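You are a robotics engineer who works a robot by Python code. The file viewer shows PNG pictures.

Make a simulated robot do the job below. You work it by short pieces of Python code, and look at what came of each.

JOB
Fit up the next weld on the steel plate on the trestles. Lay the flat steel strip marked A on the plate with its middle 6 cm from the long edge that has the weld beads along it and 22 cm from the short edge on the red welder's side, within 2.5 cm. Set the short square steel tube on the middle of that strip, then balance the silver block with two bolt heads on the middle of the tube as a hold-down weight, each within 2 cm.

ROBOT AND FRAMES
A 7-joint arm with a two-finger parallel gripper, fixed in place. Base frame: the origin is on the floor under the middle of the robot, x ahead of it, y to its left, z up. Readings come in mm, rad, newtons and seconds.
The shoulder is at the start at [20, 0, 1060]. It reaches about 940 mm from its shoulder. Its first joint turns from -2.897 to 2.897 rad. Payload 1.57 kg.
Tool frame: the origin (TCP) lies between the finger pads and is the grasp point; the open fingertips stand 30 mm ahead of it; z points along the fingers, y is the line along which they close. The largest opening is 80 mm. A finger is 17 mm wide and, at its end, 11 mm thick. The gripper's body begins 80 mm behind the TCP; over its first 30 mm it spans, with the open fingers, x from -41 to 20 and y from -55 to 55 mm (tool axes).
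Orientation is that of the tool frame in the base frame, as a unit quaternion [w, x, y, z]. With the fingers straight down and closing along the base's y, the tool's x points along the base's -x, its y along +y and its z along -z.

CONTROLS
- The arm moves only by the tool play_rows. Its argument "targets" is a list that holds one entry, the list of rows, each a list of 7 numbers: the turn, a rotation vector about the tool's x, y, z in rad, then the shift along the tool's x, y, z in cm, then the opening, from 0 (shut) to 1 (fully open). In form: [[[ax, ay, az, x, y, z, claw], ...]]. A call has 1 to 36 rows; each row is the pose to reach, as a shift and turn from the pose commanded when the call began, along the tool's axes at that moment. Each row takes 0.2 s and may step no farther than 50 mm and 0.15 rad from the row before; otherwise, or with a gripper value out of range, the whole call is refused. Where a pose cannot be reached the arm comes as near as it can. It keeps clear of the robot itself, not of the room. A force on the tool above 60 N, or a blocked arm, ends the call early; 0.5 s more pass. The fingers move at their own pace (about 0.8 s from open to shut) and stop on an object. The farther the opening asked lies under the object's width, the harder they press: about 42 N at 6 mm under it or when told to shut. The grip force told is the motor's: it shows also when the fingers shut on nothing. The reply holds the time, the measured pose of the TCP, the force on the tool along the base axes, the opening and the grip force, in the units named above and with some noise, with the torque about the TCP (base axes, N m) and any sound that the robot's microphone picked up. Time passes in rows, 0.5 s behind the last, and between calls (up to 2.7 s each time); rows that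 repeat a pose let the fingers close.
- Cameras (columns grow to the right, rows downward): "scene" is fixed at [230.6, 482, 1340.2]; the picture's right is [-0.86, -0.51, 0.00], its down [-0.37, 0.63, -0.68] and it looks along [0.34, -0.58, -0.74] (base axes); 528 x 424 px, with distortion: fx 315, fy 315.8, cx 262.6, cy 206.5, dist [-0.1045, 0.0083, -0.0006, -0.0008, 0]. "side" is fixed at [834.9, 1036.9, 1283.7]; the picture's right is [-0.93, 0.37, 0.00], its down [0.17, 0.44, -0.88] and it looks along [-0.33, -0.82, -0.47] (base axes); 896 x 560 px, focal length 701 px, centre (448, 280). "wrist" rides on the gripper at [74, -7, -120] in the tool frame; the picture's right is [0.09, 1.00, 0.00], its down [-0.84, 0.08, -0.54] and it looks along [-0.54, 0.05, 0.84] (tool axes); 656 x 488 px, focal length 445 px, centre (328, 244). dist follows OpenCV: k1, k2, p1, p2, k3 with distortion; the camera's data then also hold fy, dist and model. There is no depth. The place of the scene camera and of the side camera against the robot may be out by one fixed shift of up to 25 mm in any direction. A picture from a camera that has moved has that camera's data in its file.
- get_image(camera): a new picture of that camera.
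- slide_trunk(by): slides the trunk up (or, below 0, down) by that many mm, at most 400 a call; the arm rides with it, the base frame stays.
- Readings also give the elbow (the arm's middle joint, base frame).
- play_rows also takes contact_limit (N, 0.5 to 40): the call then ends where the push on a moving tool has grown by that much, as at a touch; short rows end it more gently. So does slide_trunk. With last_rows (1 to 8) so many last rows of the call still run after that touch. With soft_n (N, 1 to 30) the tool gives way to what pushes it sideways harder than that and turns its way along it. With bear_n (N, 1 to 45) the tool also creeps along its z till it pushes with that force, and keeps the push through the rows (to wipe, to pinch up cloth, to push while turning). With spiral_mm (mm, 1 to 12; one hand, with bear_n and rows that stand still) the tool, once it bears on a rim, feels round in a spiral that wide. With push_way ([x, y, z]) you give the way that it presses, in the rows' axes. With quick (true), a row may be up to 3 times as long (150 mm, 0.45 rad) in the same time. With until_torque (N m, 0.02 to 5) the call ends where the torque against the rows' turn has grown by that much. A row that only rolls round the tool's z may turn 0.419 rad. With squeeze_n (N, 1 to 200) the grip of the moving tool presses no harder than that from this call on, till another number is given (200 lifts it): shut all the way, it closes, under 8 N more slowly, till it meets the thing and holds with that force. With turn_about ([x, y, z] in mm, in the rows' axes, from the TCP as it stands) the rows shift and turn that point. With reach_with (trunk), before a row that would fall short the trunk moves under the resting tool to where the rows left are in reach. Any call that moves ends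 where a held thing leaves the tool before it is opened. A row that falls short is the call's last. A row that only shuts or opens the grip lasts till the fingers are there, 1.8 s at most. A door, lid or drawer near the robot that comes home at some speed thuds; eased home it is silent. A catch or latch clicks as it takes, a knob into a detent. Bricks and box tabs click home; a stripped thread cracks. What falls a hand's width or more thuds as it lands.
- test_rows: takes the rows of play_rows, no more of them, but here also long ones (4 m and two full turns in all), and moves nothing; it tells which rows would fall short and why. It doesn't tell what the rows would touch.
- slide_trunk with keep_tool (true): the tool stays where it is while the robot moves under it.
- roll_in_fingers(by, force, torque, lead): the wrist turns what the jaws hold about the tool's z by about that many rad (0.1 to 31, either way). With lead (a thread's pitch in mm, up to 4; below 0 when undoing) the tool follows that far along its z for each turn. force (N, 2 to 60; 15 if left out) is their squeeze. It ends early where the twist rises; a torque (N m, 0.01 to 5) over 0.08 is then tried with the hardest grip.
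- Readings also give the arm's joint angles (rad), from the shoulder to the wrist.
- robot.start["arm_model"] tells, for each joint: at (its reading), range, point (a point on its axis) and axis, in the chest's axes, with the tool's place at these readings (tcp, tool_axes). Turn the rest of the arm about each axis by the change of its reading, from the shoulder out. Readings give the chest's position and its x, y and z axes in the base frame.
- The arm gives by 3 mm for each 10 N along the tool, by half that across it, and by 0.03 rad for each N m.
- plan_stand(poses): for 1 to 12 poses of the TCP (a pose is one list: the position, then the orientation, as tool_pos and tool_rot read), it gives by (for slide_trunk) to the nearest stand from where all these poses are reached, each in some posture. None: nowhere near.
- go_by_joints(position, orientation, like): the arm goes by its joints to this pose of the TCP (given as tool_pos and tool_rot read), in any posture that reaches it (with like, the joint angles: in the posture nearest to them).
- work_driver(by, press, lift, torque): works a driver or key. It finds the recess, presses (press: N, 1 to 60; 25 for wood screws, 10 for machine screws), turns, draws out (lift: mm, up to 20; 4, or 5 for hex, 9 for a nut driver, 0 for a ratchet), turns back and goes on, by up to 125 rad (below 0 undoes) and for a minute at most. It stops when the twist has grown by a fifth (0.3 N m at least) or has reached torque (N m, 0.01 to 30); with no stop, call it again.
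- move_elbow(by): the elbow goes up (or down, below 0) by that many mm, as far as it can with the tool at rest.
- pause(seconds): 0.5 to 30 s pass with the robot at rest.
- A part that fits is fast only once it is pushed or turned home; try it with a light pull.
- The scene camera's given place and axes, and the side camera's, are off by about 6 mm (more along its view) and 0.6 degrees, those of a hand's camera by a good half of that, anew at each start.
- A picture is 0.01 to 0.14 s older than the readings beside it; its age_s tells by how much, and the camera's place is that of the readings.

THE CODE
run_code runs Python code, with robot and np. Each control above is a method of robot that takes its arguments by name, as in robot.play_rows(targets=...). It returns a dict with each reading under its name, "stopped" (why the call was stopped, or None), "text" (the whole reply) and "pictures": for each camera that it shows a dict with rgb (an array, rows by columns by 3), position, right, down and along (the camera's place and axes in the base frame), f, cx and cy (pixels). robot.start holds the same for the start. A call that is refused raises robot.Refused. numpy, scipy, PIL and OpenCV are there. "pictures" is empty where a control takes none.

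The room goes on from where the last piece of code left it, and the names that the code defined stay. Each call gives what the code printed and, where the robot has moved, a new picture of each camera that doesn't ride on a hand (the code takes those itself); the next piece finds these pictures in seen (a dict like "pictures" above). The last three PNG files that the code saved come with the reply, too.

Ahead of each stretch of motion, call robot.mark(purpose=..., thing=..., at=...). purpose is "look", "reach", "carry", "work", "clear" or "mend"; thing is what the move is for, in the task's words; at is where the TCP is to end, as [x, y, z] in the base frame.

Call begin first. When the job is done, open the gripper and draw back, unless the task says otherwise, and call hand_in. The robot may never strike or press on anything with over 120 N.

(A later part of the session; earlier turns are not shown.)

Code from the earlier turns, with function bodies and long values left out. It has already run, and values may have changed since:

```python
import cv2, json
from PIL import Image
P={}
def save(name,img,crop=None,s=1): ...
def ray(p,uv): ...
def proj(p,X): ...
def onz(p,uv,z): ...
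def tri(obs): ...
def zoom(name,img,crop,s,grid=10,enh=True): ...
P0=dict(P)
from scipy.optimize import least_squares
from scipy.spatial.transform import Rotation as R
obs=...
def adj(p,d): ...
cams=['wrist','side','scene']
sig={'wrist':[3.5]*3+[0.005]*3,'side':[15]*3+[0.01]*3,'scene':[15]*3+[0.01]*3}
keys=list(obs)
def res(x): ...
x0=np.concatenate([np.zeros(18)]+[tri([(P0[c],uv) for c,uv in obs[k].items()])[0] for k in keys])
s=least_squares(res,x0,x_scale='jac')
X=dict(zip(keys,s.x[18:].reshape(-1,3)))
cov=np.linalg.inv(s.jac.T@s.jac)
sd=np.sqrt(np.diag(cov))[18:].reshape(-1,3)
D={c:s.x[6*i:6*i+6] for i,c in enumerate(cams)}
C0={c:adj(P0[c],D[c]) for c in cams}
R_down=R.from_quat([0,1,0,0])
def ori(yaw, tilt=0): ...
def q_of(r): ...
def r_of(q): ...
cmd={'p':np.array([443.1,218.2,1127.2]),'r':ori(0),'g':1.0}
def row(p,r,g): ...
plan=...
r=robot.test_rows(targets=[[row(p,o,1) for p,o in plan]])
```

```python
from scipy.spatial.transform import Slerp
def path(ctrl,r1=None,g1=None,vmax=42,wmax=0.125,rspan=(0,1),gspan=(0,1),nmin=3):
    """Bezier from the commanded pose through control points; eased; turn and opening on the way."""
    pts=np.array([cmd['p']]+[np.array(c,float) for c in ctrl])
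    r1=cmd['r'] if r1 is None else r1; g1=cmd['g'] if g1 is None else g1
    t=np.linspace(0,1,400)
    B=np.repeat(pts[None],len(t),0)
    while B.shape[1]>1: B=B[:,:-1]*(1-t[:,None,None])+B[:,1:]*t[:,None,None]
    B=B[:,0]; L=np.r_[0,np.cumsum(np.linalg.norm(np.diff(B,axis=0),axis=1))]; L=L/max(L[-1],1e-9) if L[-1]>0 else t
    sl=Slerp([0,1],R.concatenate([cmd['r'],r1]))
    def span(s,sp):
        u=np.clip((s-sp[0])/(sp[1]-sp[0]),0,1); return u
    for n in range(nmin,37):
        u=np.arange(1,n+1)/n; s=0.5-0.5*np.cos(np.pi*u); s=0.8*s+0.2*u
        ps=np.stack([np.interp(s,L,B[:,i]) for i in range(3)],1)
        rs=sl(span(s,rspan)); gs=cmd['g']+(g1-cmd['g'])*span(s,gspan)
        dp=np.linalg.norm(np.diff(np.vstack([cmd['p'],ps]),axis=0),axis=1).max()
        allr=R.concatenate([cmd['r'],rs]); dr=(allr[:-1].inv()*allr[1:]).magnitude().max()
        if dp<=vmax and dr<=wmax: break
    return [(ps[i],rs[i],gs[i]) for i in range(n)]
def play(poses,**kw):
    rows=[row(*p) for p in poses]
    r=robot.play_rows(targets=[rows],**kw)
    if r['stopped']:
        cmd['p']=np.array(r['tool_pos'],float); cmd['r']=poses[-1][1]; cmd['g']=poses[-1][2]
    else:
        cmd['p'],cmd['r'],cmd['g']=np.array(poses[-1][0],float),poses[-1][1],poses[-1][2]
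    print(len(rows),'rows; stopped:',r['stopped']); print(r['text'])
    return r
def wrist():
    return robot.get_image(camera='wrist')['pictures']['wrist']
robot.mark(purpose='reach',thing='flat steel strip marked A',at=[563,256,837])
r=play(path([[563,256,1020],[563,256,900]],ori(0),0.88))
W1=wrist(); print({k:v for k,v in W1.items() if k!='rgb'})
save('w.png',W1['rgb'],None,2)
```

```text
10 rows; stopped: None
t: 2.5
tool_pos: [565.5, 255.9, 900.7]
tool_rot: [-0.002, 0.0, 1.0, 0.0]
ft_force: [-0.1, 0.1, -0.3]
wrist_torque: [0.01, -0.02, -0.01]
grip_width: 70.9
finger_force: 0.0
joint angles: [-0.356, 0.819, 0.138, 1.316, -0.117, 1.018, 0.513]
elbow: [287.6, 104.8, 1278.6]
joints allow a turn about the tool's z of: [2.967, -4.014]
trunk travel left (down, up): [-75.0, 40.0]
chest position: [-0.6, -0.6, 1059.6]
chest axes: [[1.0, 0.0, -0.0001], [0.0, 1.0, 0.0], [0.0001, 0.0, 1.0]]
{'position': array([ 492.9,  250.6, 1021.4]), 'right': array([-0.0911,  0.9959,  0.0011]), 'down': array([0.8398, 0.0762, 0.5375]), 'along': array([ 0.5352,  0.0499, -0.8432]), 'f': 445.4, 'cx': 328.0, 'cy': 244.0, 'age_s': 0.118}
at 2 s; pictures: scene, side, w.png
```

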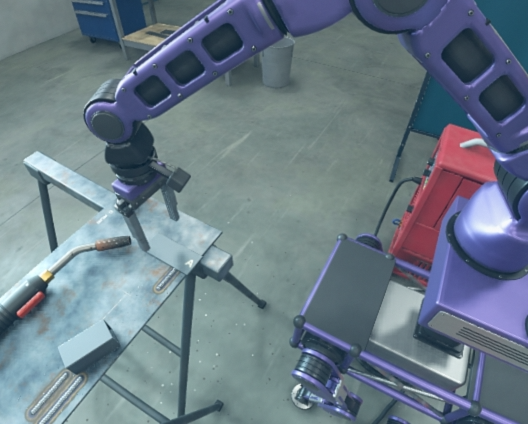

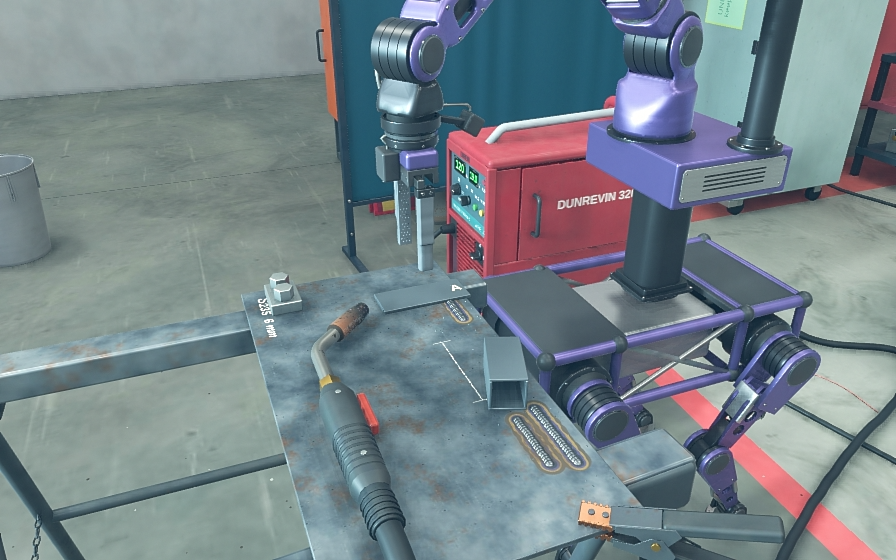

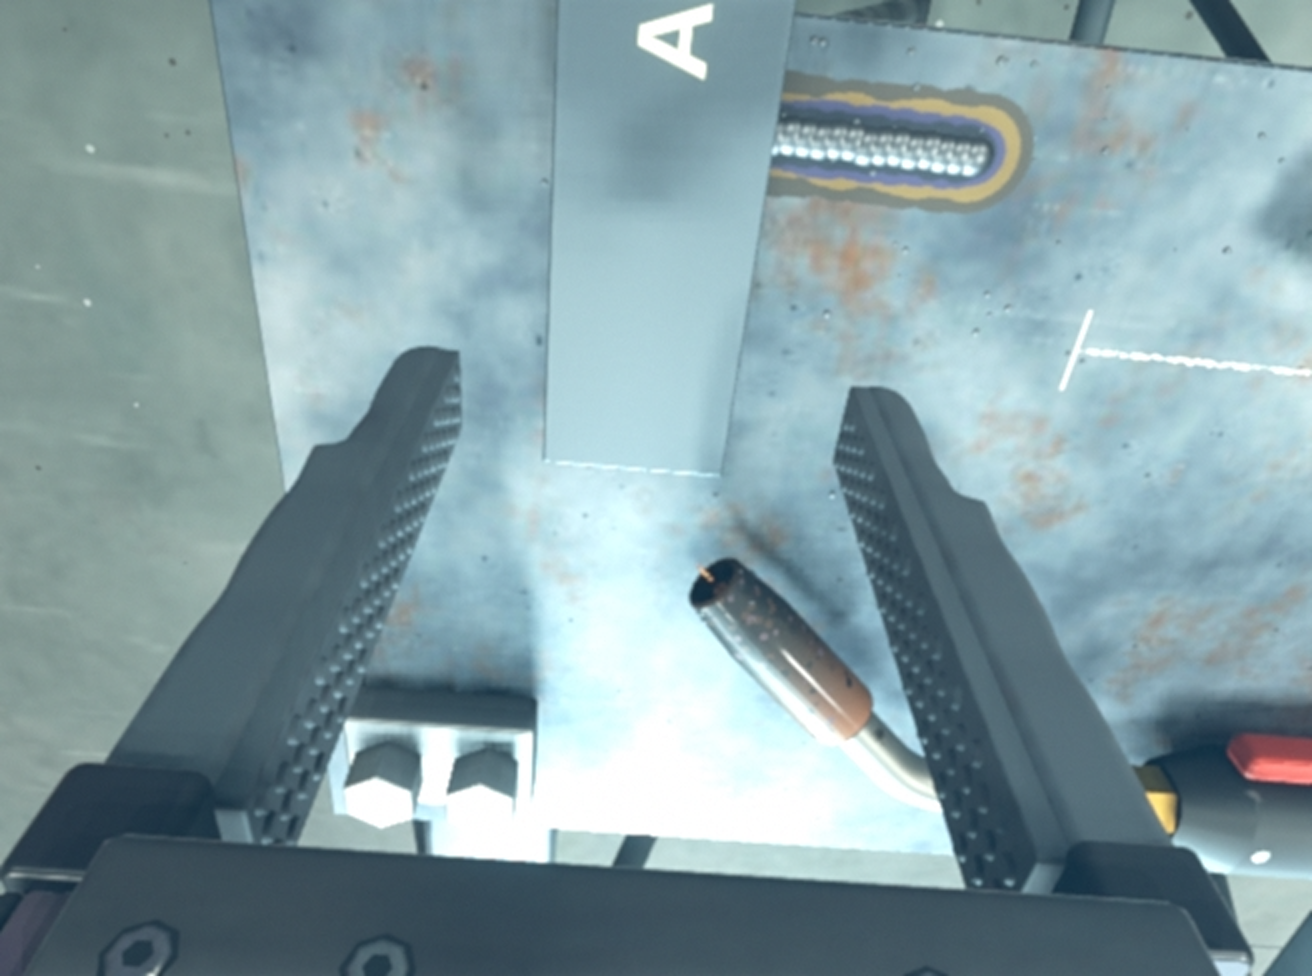

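```python
views={'wrist':P0['wrist'],'side':P0['side'],'scene':P0['scene'],'w1':W1}
kind={'wrist':0,'side':1,'scene':2,'w1':0}
for k,uv in {'s4':(271.6,229.2),'s3':(360.1,237.1),'ch':(538.6,175.1),'h1':(189.6,401),'k1':(266.6,365),'k1b':(268.6,348.6),'bd1':(493.5,79.6)}.items(): obs[k]['w1']=uv
def adjc(p,d):
    M=np.array([p['right'],p['down'],p['along']]).T
    return adj(p,np.r_[M@d[:3],M@d[3:]])
sigs=np.array([sig[c] for c in cams])
groups=[['pn','pf','ch','b1','b2','k1b'],['s1','s2','s3','s4'],['t1','t2','t3','t4'],['h1','h2']]
def fit(extra=None,show=True):
    keys=list(obs)
    def res(x):
        d=x[:18].reshape(3,6)
        C={c:adjc(views[c],d[kind[c]]) for c in views}
        X=dict(zip(keys,x[18:].reshape(-1,3)))
        r=[(d/sigs).ravel()]
        for k in keys:
            for c,uv in obs[k].items(): r.append((proj(C[c],X[k])[0]-uv)/(0.6 if c in cams else 1.0))
        for grp in groups:
            z=np.array([X[k][2] for k in grp]); r.append((z-z.mean())/0.7)
        if extra: r.append(extra(X,d))
        return np.concatenate(r)
    x0=np.concatenate([np.zeros(18)]+[tri([(views[c],uv) for c,uv in obs[k].items()])[0] for k in keys])
    s=least_squares(res,x0,x_scale='jac')
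    X=dict(zip(keys,s.x[18:].reshape(-1,3))); d=s.x[:18].reshape(3,6)
    sd=np.sqrt(np.diag(np.linalg.inv(s.jac.T@s.jac)))[18:].reshape(-1,3)
    if show:
        print(s.cost,d.round(4))
        for k,e in zip(keys,sd): print(k,X[k].round(1),e.round(1))
    return X,d
X,Dc=fit()
Wc=adjc(W1,Dc[0]); Rt=r_of(r['tool_rot']); pt=np.array(r['tool_pos'])
for sx in(8.5,-8.5):
    for sy in(-35.45,35.45):
        print(sx,sy,(proj(Wc,pt+Rt.apply([sx,sy,30]))[0]*2+1).round(),(proj(W1,pt+Rt.apply([sx,sy,30]))[0]*2+1).round())
```

```text
13.107814268368008 [[ 3.20900e-01  8.35200e-01 -5.03500e-01 -1.30000e-03  3.60000e-03
  -2.50000e-03]
 [ 8.31000e-02  1.52989e+01  9.39200e+00  6.20000e-03  3.00000e-04
  -1.30000e-03]
 [ 8.75810e+00 -2.61630e+00 -1.06640e+00 -4.20000e-03  9.10000e-03
   2.10000e-03]]
pn [507.4 158.1 806.3] [3.5 3.5 3.7]
pf [786.8 158.3 806. ] [3.8 3.6 3.7]
s1 [502.5 232.2 810.5] [3.4 3.4 3.7]
s2 [502.  282.3 810.9] [3.4 3.4 3.7]
s3 [621.8 282.  810.8] [3.5 3.4 3.7]
s4 [621.3 232.9 810.9] [3.5 3.4 3.7]
t1 [514.9 448.1 845.1] [3.5 3.5 3.6]
t2 [542.6 523.4 844.8] [3.5 3.6 3.6]
t3 [579.5 509.7 845.3] [3.5 3.5 3.6]
t4 [551.4 434.7 845.2] [3.5 3.5 3.6]
b1 [514.9 448.9 806.3] [3.5 3.5 3.7]
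b2 [543.  523.8 806.6] [3.6 3.6 3.7]
ch [577.5 370.7 806.4] [3.4 3.4 3.6]
h1 [737.1 186.3 837.4] [3.7 3.5 3.6]
h2 [737.4 218.5 837.1] [3.7 3.5 3.6]
k1 [717.2 232.6 820.7] [3.6 3.4 3.6]
k1b [718.3 232.3 806.6] [3.6 3.4 3.6]
bd1 [532.8 332.1 807.5] [3.4 3.4 3.7]
8.5 -35.45 [452. 318.] [456. 324.]
8.5 35.45 [840. 353.] [846. 357.]
-8.5 -35.45 [455. 402.] [459. 408.]
-8.5 35.45 [822. 433.] [828. 438.]
at 2 s; pictures: none, as the robot has not moved
```

```python
S1=dict(seen)
def overlay(img,cam,pts,crop,s,name=None,lines=()):
    x0,y0,x1,y1=crop
    c=np.ascontiguousarray(cv2.resize(img[y0:y1,x0:x1],None,fx=s,fy=s,interpolation=cv2.INTER_CUBIC))
    uv=(proj(cam,np.array(pts))-[x0,y0]+0.5)*s
    for u,v in uv: cv2.circle(c,(int(u),int(v)),2,(255,0,0),-1)
    for a,b in lines: cv2.line(c,tuple(int(t) for t in uv[a]),tuple(int(t) for t in uv[b]),(255,0,0),1)
    if name: Image.fromarray(c).save(name)
    return c
def tips(pt,Rt,w): return [pt+Rt.apply([sx,sy*(w/2+o),30]) for sy in(-1,1) for sx,o in((8.5,0),(-8.5,0),(-8.5,11),(8.5,11))]
Cs=adjc(P0['side'],Dc[1]); Cc=adjc(P0['scene'],Dc[2])
a=overlay(S1['side']['rgb'],Cs,tips(pt,Rt,70.9),(380,200,450,285),9)
b=overlay(P0['side']['rgb'],Cs,tips(np.array([443.1,218.2,1127.2]),ori(0),80.2),(460,0,530,85),9)
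Image.fromarray(np.hstack([a,b])).save('a.png')
overlay(W1['rgb'],Wc,tips(pt,Rt,70.9),(150,140,500,280),4,'b.png')
a=overlay(S1['scene']['rgb'],Cc,tips(pt,Rt,70.9),(115,180,195,265),8)
b=overlay(P0['scene']['rgb'],Cc,tips(np.array([443.1,218.2,1127.2]),ori(0),80.2),(165,90,245,175),8)
Image.fromarray(np.hstack([a,b])).save('c.png')
```

```text
at 2 s; pictures: a.png, b.png, c.png
```

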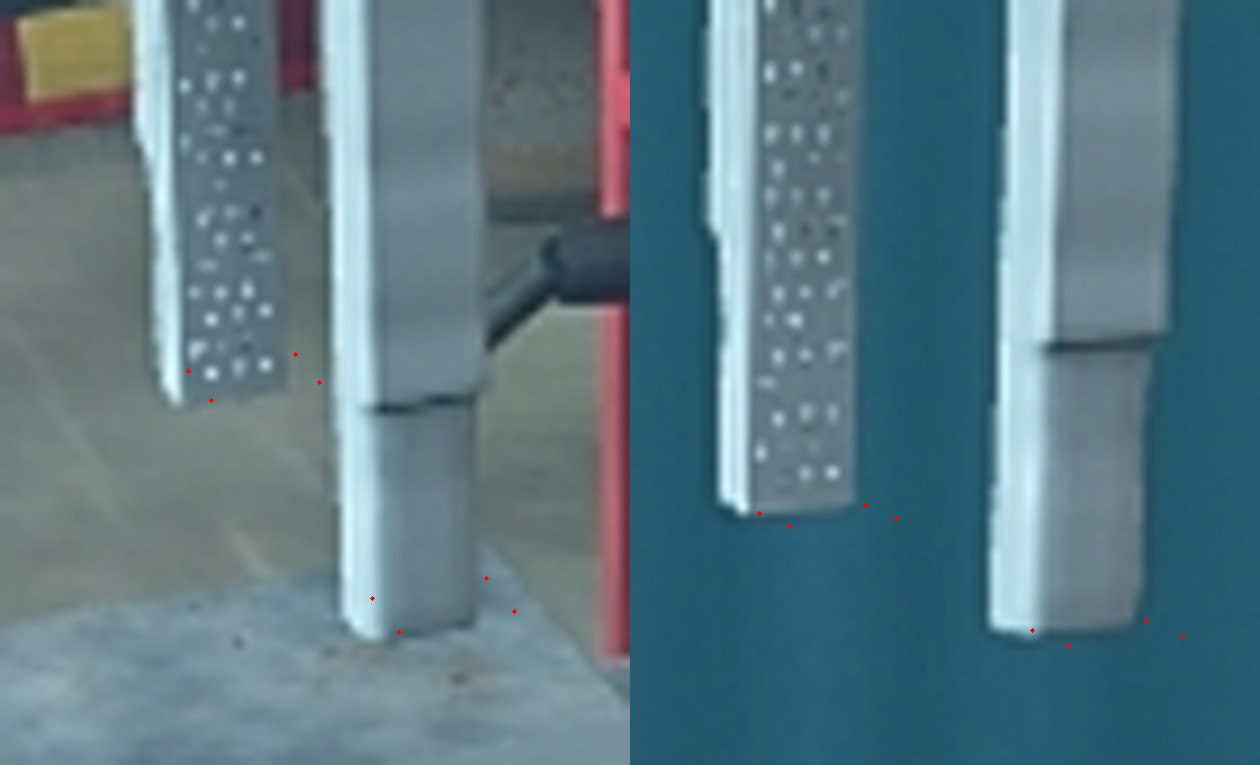

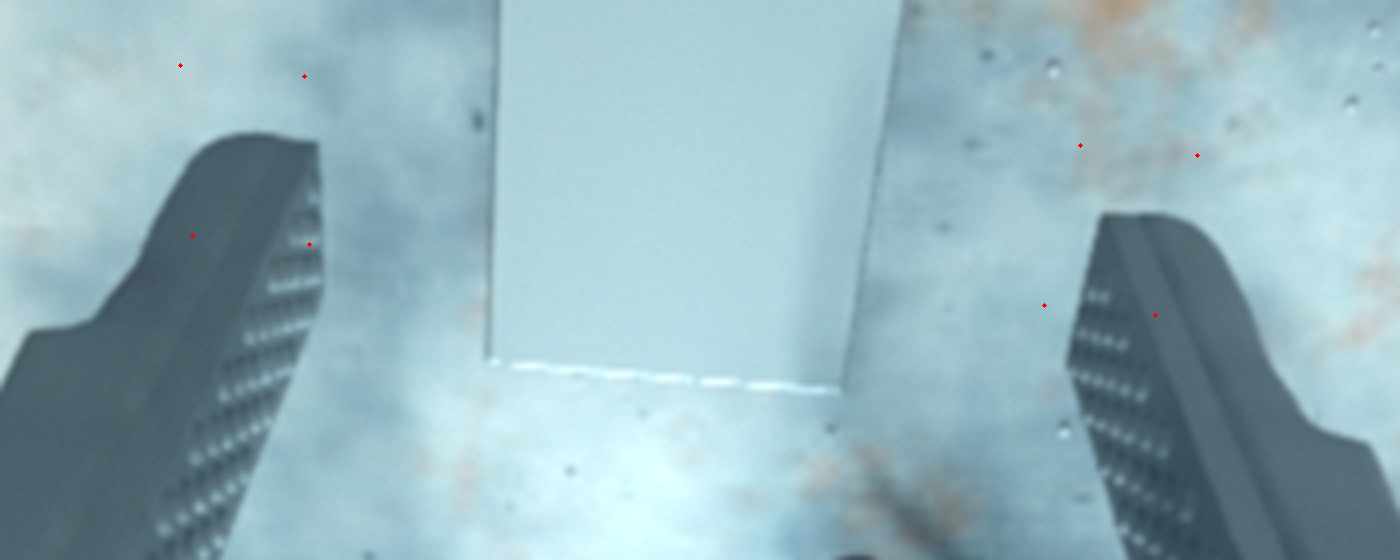

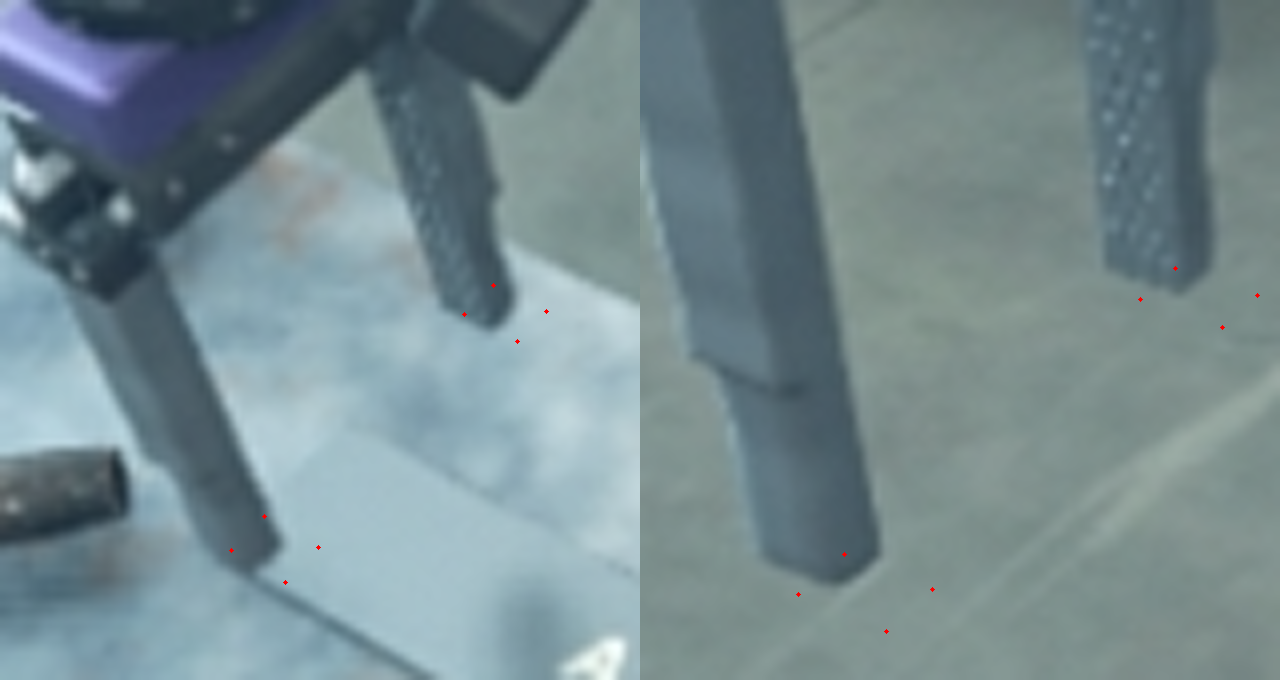

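```python
p0=np.array([443.1,218.2,1127.2]); R0=ori(0); p1=pt.copy(); R1=Rt
hw=7.7
known=[('side',p1+R1.apply([-hw,-35.45,30]),(400.1,244.5)),('side',p1+R1.apply([hw,-35.45,30]),(411.2,242.8)),
('side',p0+R0.apply([-hw,-40.1,30]),(473.1,56.6)),('side',p0+R0.apply([hw,-40.1,30]),(484.3,55.4)),
('w1',p1+R1.apply([hw,-35.45,30]),(229,175.3)),('w1',p1+R1.apply([-hw,-35.45,30]),(230.5,212)),
('w1',p1+R1.apply([hw,35.45,30]),(425.3,192.8)),('w1',p1+R1.apply([-hw,35.45,30]),(416,230.8)),
('scene',p1+R1.apply([-hw,-35.45,30]),(169.6,217.8)),('scene',p1+R1.apply([hw,-35.45,30]),(176,220.9)),
('scene',p0+R0.apply([-hw,-40.1,30]),(222.9,123.3)),('scene',p0+R0.apply([hw,-40.1,30]),(232,126.3))]
def ex(X,d):
    return np.concatenate([(proj(adjc(views[c],d[kind[c]]),Pt)[0]-uv)/(1.5 if c=='w1' else 0.8) for c,Pt,uv in known])
X,Dc=fit(ex)
print(ex(X,Dc).round(1))
print('strip',np.mean([X[k] for k in groups[1]],0),'tube',np.mean([X[k] for k in groups[2]],0))
```

```text
22.16836964242354 [[-1.36770e+00 -4.60820e+00 -7.31200e-01 -8.00000e-04  3.70000e-03
  -2.80000e-03]
 [ 4.46600e+00  1.36639e+01  1.65750e+01  4.90000e-03  3.00000e-04
   2.00000e-03]
 [ 1.51798e+01  3.38440e+00  2.84460e+00  0.00000e+00  7.00000e-03
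   6.80000e-03]]
pn [502.1 156.3 804.8] [0.7 0.7 1. ]
pf [780.4 156.3 804.9] [1.1 1.1 1. ]
s1 [497.2 230.2 808.9] [0.6 0.7 0.9]
s2 [496.8 280.1 809.3] [0.6 0.7 0.9]
s3 [616.2 279.7 809.4] [0.7 0.5 0.9]
s4 [615.7 230.8 809.5] [0.7 0.5 0.9]
t1 [509.6 445.4 843.3] [0.9 0.9 1. ]
t2 [537.3 520.3 843.1] [1.2 1.  1.1]
t3 [574.  506.6 843.6] [1.2 1.  1.1]
t4 [546.  431.9 843.5] [0.9 0.8 1. ]
b1 [509.7 446.  804.9] [1.  1.  1.1]
b2 [537.9 520.6 805.1] [1.3 1.2 1. ]
ch [572.2 368.  804.9] [0.7 0.7 0.9]
h1 [730.7 184.6 836.2] [1.  0.8 0.9]
h2 [731.1 216.3 836. ] [1.  0.9 1. ]
k1 [711.  230.5 819.5] [0.9 0.7 1. ]
k1b [712.2 230.2 805.3] [0.9 0.7 0.9]
bd1 [527.8 329.7 805.8] [0.6 0.6 1. ]
[-0.3 -0.5 -0.5 -0.7  1.1 -0.4  0.7  0.1  0.9  0.6  0.5  1.  -1.2  0.
 -0.5 -1.5  0.3 -0.1 -0.3 -0.2 -0.1  0.4  0.2  0.5]
strip [556.47046789 255.22036884 809.2869096 ] tube [541.71203598 476.04121121 843.38396193]
at 2 s; pictures: none, as the robot has not moved
```

```python
robot.mark(purpose='reach',thing='flat steel strip marked A',at=[556.5,255.2,835.5])
r=play(path([[556.5,255.2,875],[556.5,255.2,840]],vmax=22))
poses=[(np.array([556.5,255.2,z]),ori(0),0.88) for z in np.arange(839,830.9,-1.0)]
r=play(poses,contact_limit=3)
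W2=wrist(); save('w.png',W2['rgb'],None,2)
```

```text
4 rows; stopped: None
t: 3.7
tool_pos: [557.6, 254.8, 839.6]
tool_rot: [-0.002, 0.0, 1.0, 0.0]
ft_force: [0.7, 0.0, 0.2]
wrist_torque: [0.01, 0.0, 0.01]
grip_width: 70.9
finger_force: 0.0
joint angles: [-0.363, 0.892, 0.127, 1.372, -0.126, 0.89, 0.522]
elbow: [299.9, 111.4, 1258.9]
joints allow a turn about the tool's z of: [3.142, -4.014]
trunk travel left (down, up): [-75.0, 40.0]
chest position: [-0.7, -0.6, 1059.6]
chest axes: [[1.0, 0.0, 0.0], [0.0, 1.0, 0.0001], [0.0, -0.0001, 1.0]]
9 rows; stopped: stopped in row 7: the force on the tool changed by as much as was asked; the commanded pose now lies on the row's line, as far along as the tool got
t: 5.7
tool_pos: [557.3, 256.2, 835.8]
tool_rot: [-0.002, 0.0, 1.0, 0.0]
ft_force: [-0.6, -0.2, -1.4]
wrist_torque: [-0.02, 0.0, -0.03]
grip_width: 70.9
finger_force: 0.1
joint angles: [-0.365, 0.897, 0.126, 1.372, -0.126, 0.883, 0.524]
elbow: [299.6, 112.2, 1253.8]
joints allow a turn about the tool's z of: [3.142, -4.014]
trunk travel left (down, up): [-75.0, 40.0]
chest position: [-0.7, -0.6, 1059.6]
chest axes: [[1.0, 0.0, 0.0], [0.0, 1.0, 0.0], [0.0, 0.0, 1.0]]
stopped in row 7: the force on the tool changed by as much as was asked; the commanded pose now lies on the row's line, as far along as the tool got
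at 6 s; pictures: scene, side, w.png
```

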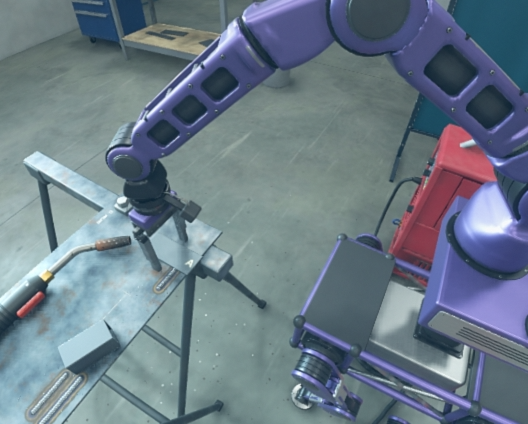

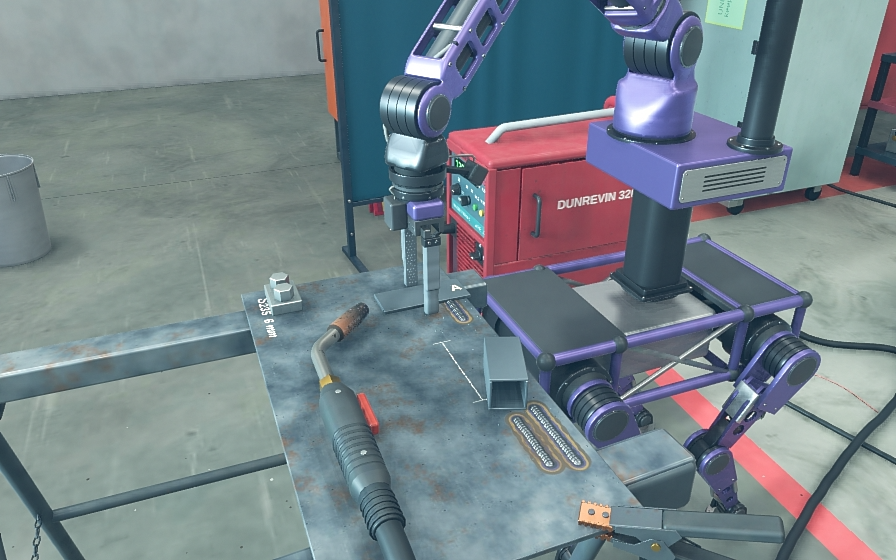

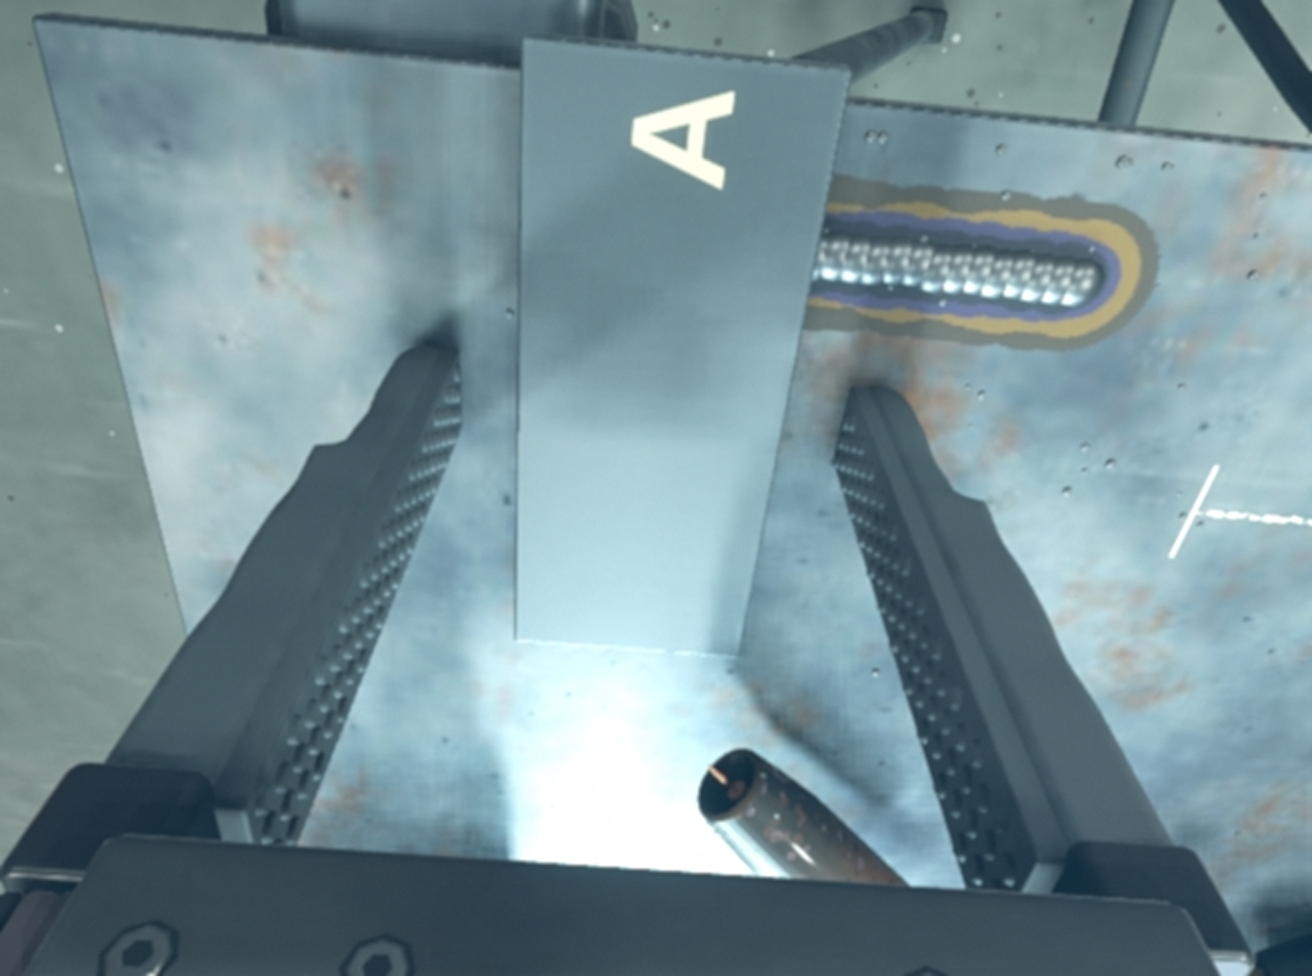

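```python
cmd['p']=np.array([556.5,255.2,835.8])
W2c=adjc(W2,Dc[0])
def h(uv): return (uv[0]/2-0.4,uv[1]/2-0.4)
sc=[onz(W2c,h(uv),809.3) for uv in [(524,39),(851,69),(741,655),(516,638)]]
print(np.round(sc,1),np.mean(sc,0),'corner',onz(W2c,h((35,20)),805.3),'edge',onz(W2c,h((1300,150)),805.3),onz(W2c,h((184,630)),805.3))
r=play([(cmd['p'].copy(),ori(0),0.5)])
W3=wrist(); save('w.png',W3['rgb'],None,2)
```

```text
[[497.2 228.  809.3]
 [496.7 276.3 809.3]
 [614.5 277.1 809.3]
 [614.2 227.9 809.3]] [555.65344717 252.34345114 809.3       ] corner [502.01032335 155.2763475  805.3       ] edge [501.98486723 351.12082177 805.3       ] [622.30940695 154.40524392 805.3       ]
1 rows; stopped: None
t: 6.2
tool_pos: [557.3, 256.0, 835.8]
tool_rot: [-0.002, 0.0, 1.0, 0.0]
ft_force: [0.4, -1.3, -0.3]
mean force: [-0.12, -0.47, 0.07]
wrist_torque: [-0.03, -0.01, -0.03]
grip_width: 49.2
finger_force: 39.9
joint angles: [-0.365, 0.897, 0.126, 1.372, -0.126, 0.883, 0.524]
elbow: [299.6, 112.2, 1253.8]
joints allow a turn about the tool's z of: [3.142, -4.014]
trunk travel left (down, up): [-75.0, 40.0]
chest position: [-0.7, -0.6, 1059.6]
chest axes: [[1.0, 0.0, 0.0], [0.0, 1.0, 0.0], [0.0, 0.0, 1.0]]
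at 6 s; pictures: scene, side, w.png
```

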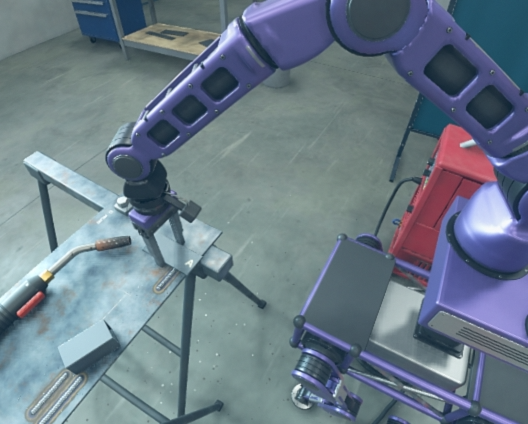

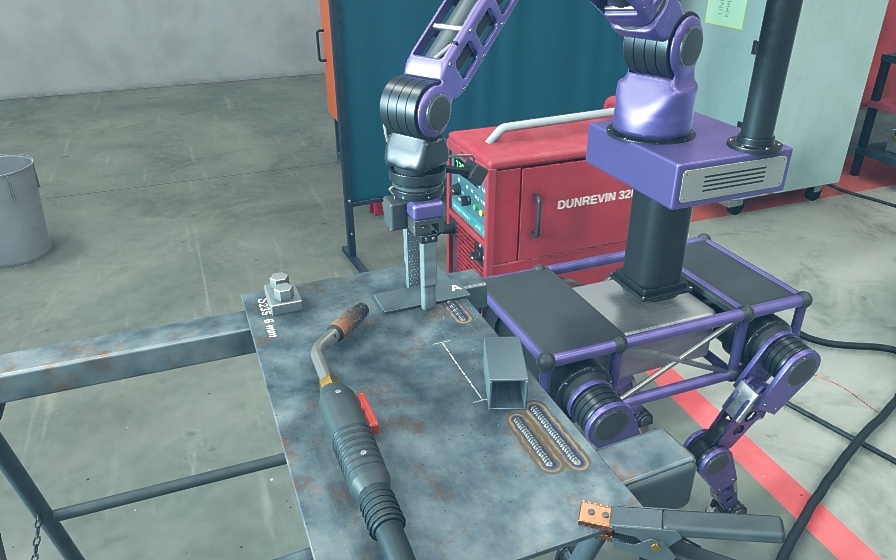

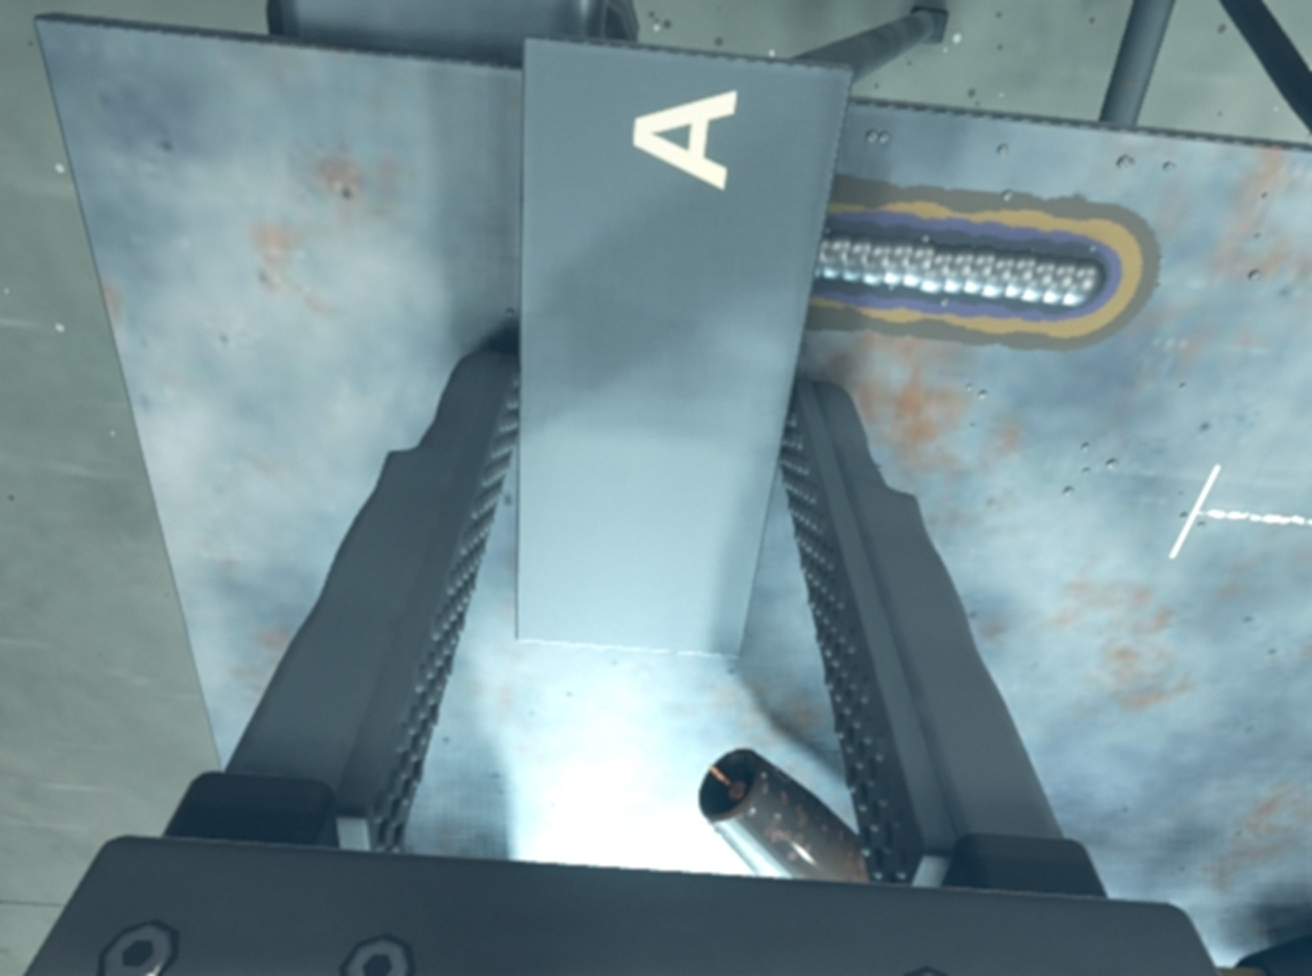

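```python
robot.mark(purpose='carry',thing='flat steel strip marked A',at=[562,376.3,835.8])
r=play(path([[556.5,255.2,895],[562,376.3,895],[562,376.3,841]],vmax=24))
W4=wrist(); save('w.png',W4['rgb'],None,2)
```

```text
10 rows; stopped: None
t: 8.6
tool_pos: [562.4, 378.3, 840.7]
tool_rot: [-0.002, 0.0, 1.0, 0.0]
ft_force: [-0.8, -0.1, -2.1]
wrist_torque: [-0.04, -0.02, -0.01]
grip_width: 49.4
finger_force: 40.0
joint angles: [-0.55, 1.084, 0.122, 0.974, -0.12, 1.091, 0.663]
elbow: [303.0, 180.1, 1198.7]
joints allow a turn about the tool's z of: [2.618, -4.014]
trunk travel left (down, up): [-75.0, 40.0]
chest position: [-0.6, -0.5, 1059.6]
chest axes: [[1.0, 0.0, -0.0001], [0.0, 1.0, -0.0001], [0.0001, 0.0001, 1.0]]
at 9 s; pictures: scene, side, w.png
```

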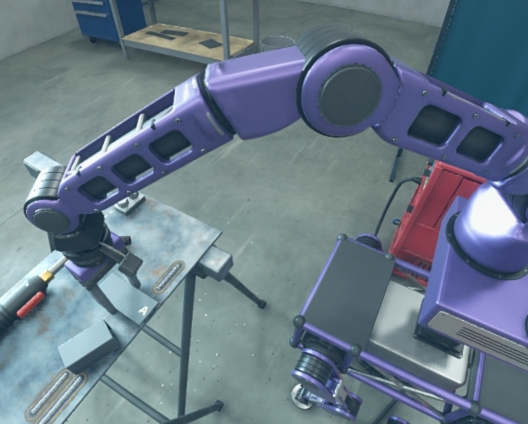

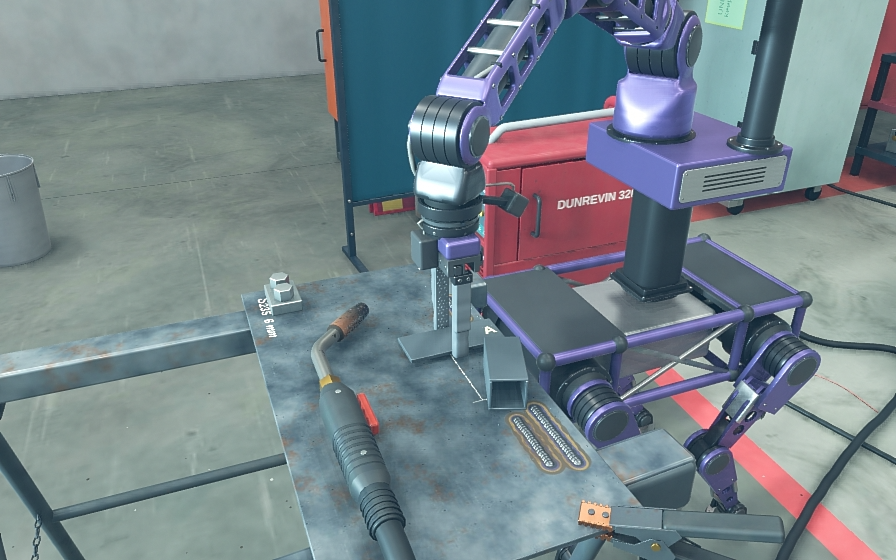

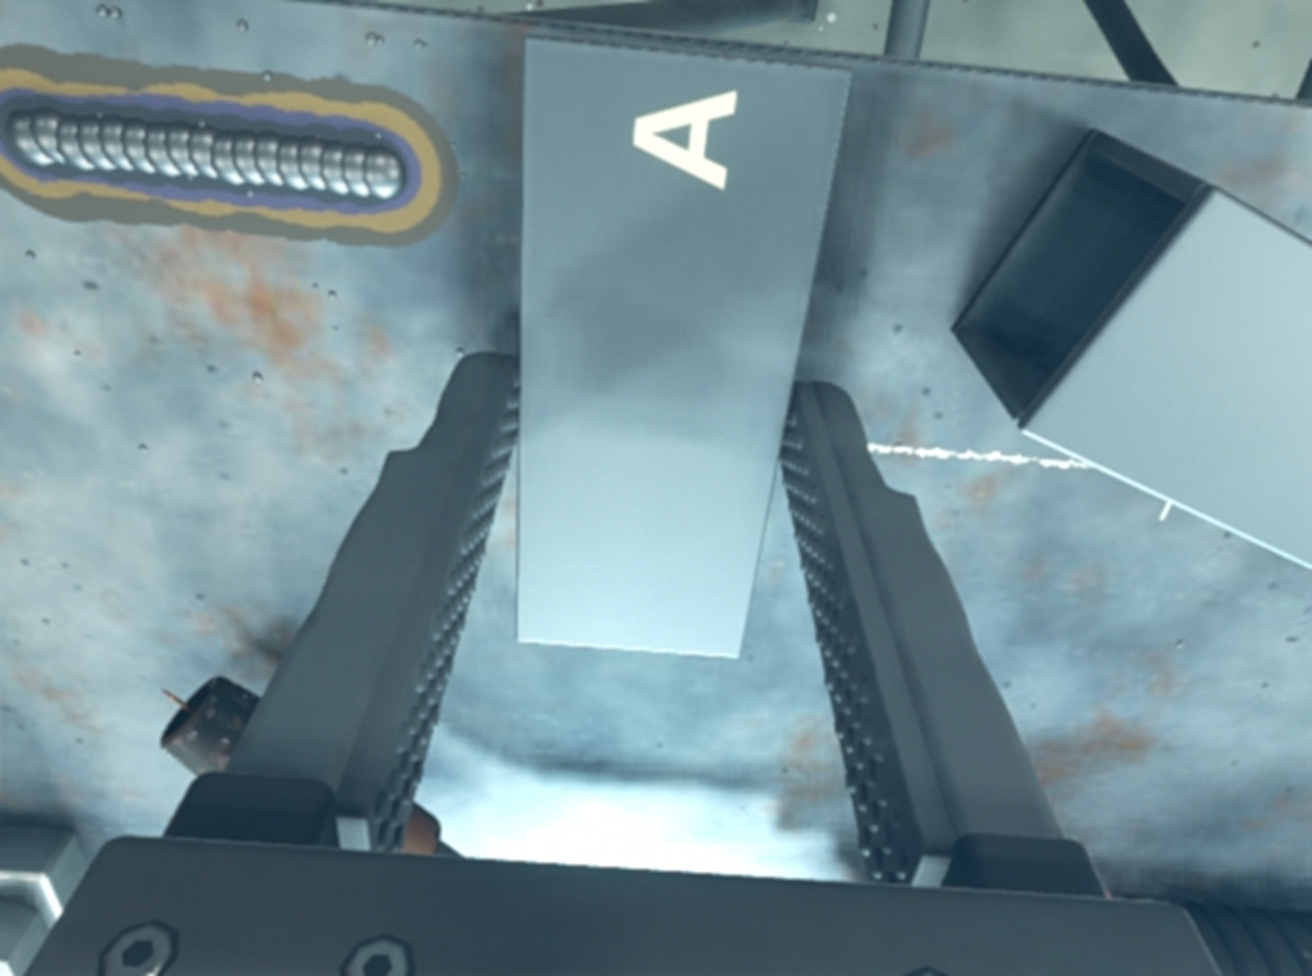

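```python
poses=[(np.array([562,376.0,z]),ori(0),0.5) for z in np.arange(839.5,832.9,-1.25)]
r=play(poses,contact_limit=3)
print(cmd['p'])
```

```text
6 rows; stopped: stopped in row 6: the force on the tool changed by as much as was asked; the commanded pose now lies on the row's line, as far along as the tool got
t: 10.4
tool_pos: [564.1, 376.3, 836.2]
tool_rot: [-0.002, 0.0, 1.0, 0.0]
ft_force: [0.9, -0.6, -1.3]
wrist_torque: [0.04, -0.01, -0.01]
grip_width: 49.4
finger_force: 39.4
joint angles: [-0.55, 1.093, 0.122, 0.974, -0.12, 1.086, 0.661]
elbow: [307.3, 178.6, 1193.3]
joints allow a turn about the tool's z of: [2.618, -4.014]
trunk travel left (down, up): [-75.0, 40.0]
chest position: [-0.6, -0.5, 1059.6]
chest axes: [[1.0, 0.0, -0.0001], [0.0, 1.0, -0.0001], [0.0001, 0.0001, 1.0]]
stopped in row 6: the force on the tool changed by as much as was asked; the commanded pose now lies on the row's line, as far along as the tool got
[564.1 376.3 836.2]
at 10 s; pictures: scene, side
```

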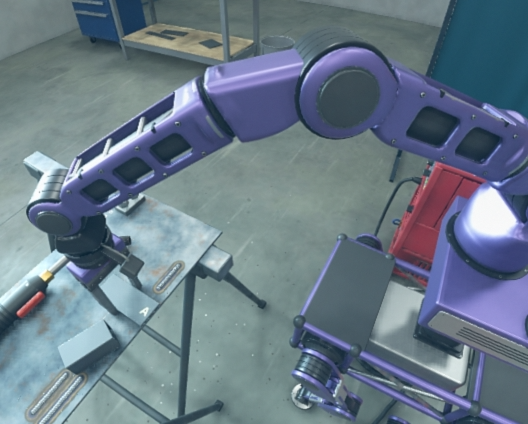

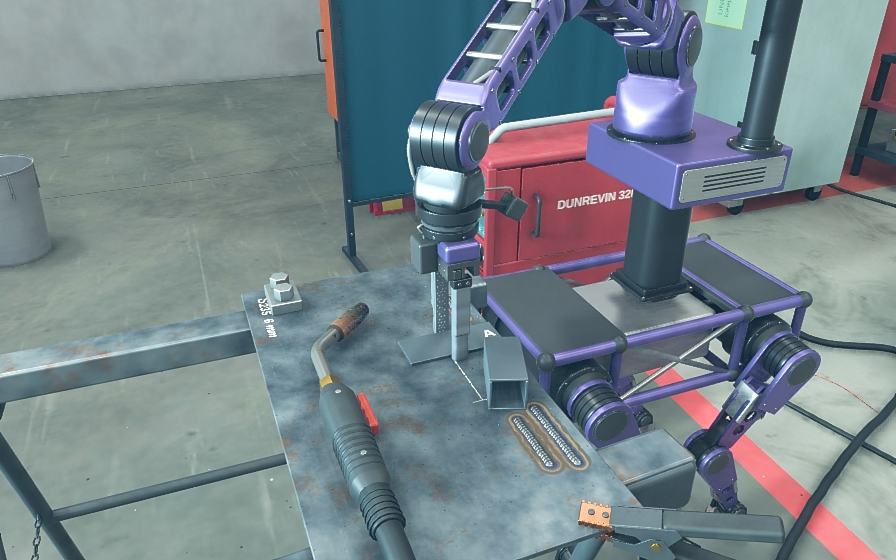

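```python
cmd['p']=np.array([562,376.0,836.2])
W4c=adjc(W4,Dc[0])
print('t1',onz(W4c,h((1213,190)),844.5),'t4',onz(W4c,h((1022,430)),844.5),'b1',onz(W4c,h((1092,128)),805.5),'b4',onz(W4c,h((952,329)),805.5))
tube=np.array([541.7,475.5,825.5]); Rtube=ori(69.8,15); ax=Rtube.apply([0,0,1])
g_tube=tube-17.6*ax; pre=g_tube-55*ax
print(g_tube,pre)
robot.mark(purpose='clear',thing='flat steel strip marked A',at=[562,376,885])
r=play([(cmd['p'].copy(),ori(0),0.8)])
W5=wrist()
up=path([[562,376,935],pre+np.array([0,-15,45]),pre],Rtube,0.82,vmax=30,rspan=(0.2,0.97),wmax=0.135)
for p_,r_,g_ in up: print(p_.round(),np.degrees((r_*R_down.inv()).as_rotvec()).round(),(p_+r_.apply([0,0,30])).round())
t=robot.test_rows(targets=[[row(*p) for p in up]]); print(t['text'])
save('w.png',W5['rgb'],None,2)
```

```text
t1 [507.16779292 441.25943439 844.5       ] t4 [543.08932723 428.19837464 844.5       ] b1 [507.02789541 442.07018126 805.5       ] b4 [543.35514374 428.9366589  805.5       ]
[540.1270924  471.22496232 842.50029454] [535.21175614 457.86546958 895.62621499]
1 rows; stopped: None
t: 10.9
tool_pos: [564.2, 376.4, 836.4]
tool_rot: [-0.002, 0.0, 1.0, 0.0]
ft_force: [-0.7, 0.1, 0.8]
mean force: [-0.13, 0.16, -0.44]
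wrist_torque: [-0.03, 0.02, 0.03]
grip_width: 64.3
finger_force: 0.1
joint angles: [-0.55, 1.093, 0.122, 0.972, -0.12, 1.086, 0.661]
elbow: [307.3, 178.6, 1193.3]
joints allow a turn about the tool's z of: [2.618, -4.014]
trunk travel left (down, up): [-75.0, 40.0]
chest position: [-0.7, -0.6, 1059.6]
chest axes: [[1.0, 0.0, 0.0], [0.0, 1.0, 0.0], [0.0, 0.0, 1.0]]
[562. 376. 839.] [0. 0. 0.] [562. 376. 809.]
[562. 376. 844.] [0. 0. 0.] [562. 376. 814.]
[562. 376. 850.] [0. 0. 0.] [562. 376. 820.]
[562. 377. 858.] [0. 0. 0.] [562. 377. 828.]
[561. 379. 867.] [0. 0. 0.] [561. 379. 837.]
[560. 381. 878.] [ 1. -1.  6.] [561. 381. 848.]
[559. 385. 889.] [ 2. -2. 13.] [560. 386. 859.]
[556. 390. 900.] [ 3. -4. 20.] [558. 392. 870.]
[554. 398. 910.] [ 4. -5. 27.] [556. 400. 880.]
[550. 407. 918.] [ 5. -6. 34.] [553. 410. 888.]
[546. 418. 922.] [ 5. -8. 41.] [549. 422. 892.]
[542. 429. 922.] [ 6. -9. 48.] [545. 434. 893.]
[539. 439. 919.] [  7. -10.  54.] [542. 444. 890.]
[537. 446. 914.] [  8. -11.  60.] [540. 453. 885.]
[536. 452. 908.] [  8. -12.  64.] [539. 458. 879.]
[535. 455. 902.] [  9. -13.  68.] [538. 462. 873.]
[535. 457. 898.] [  9. -13.  69.] [538. 464. 869.]
[535. 458. 896.] [  9. -13.  69.] [538. 465. 867.]
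every row is in reach
at 11 s; pictures: scene, side, w.png
```

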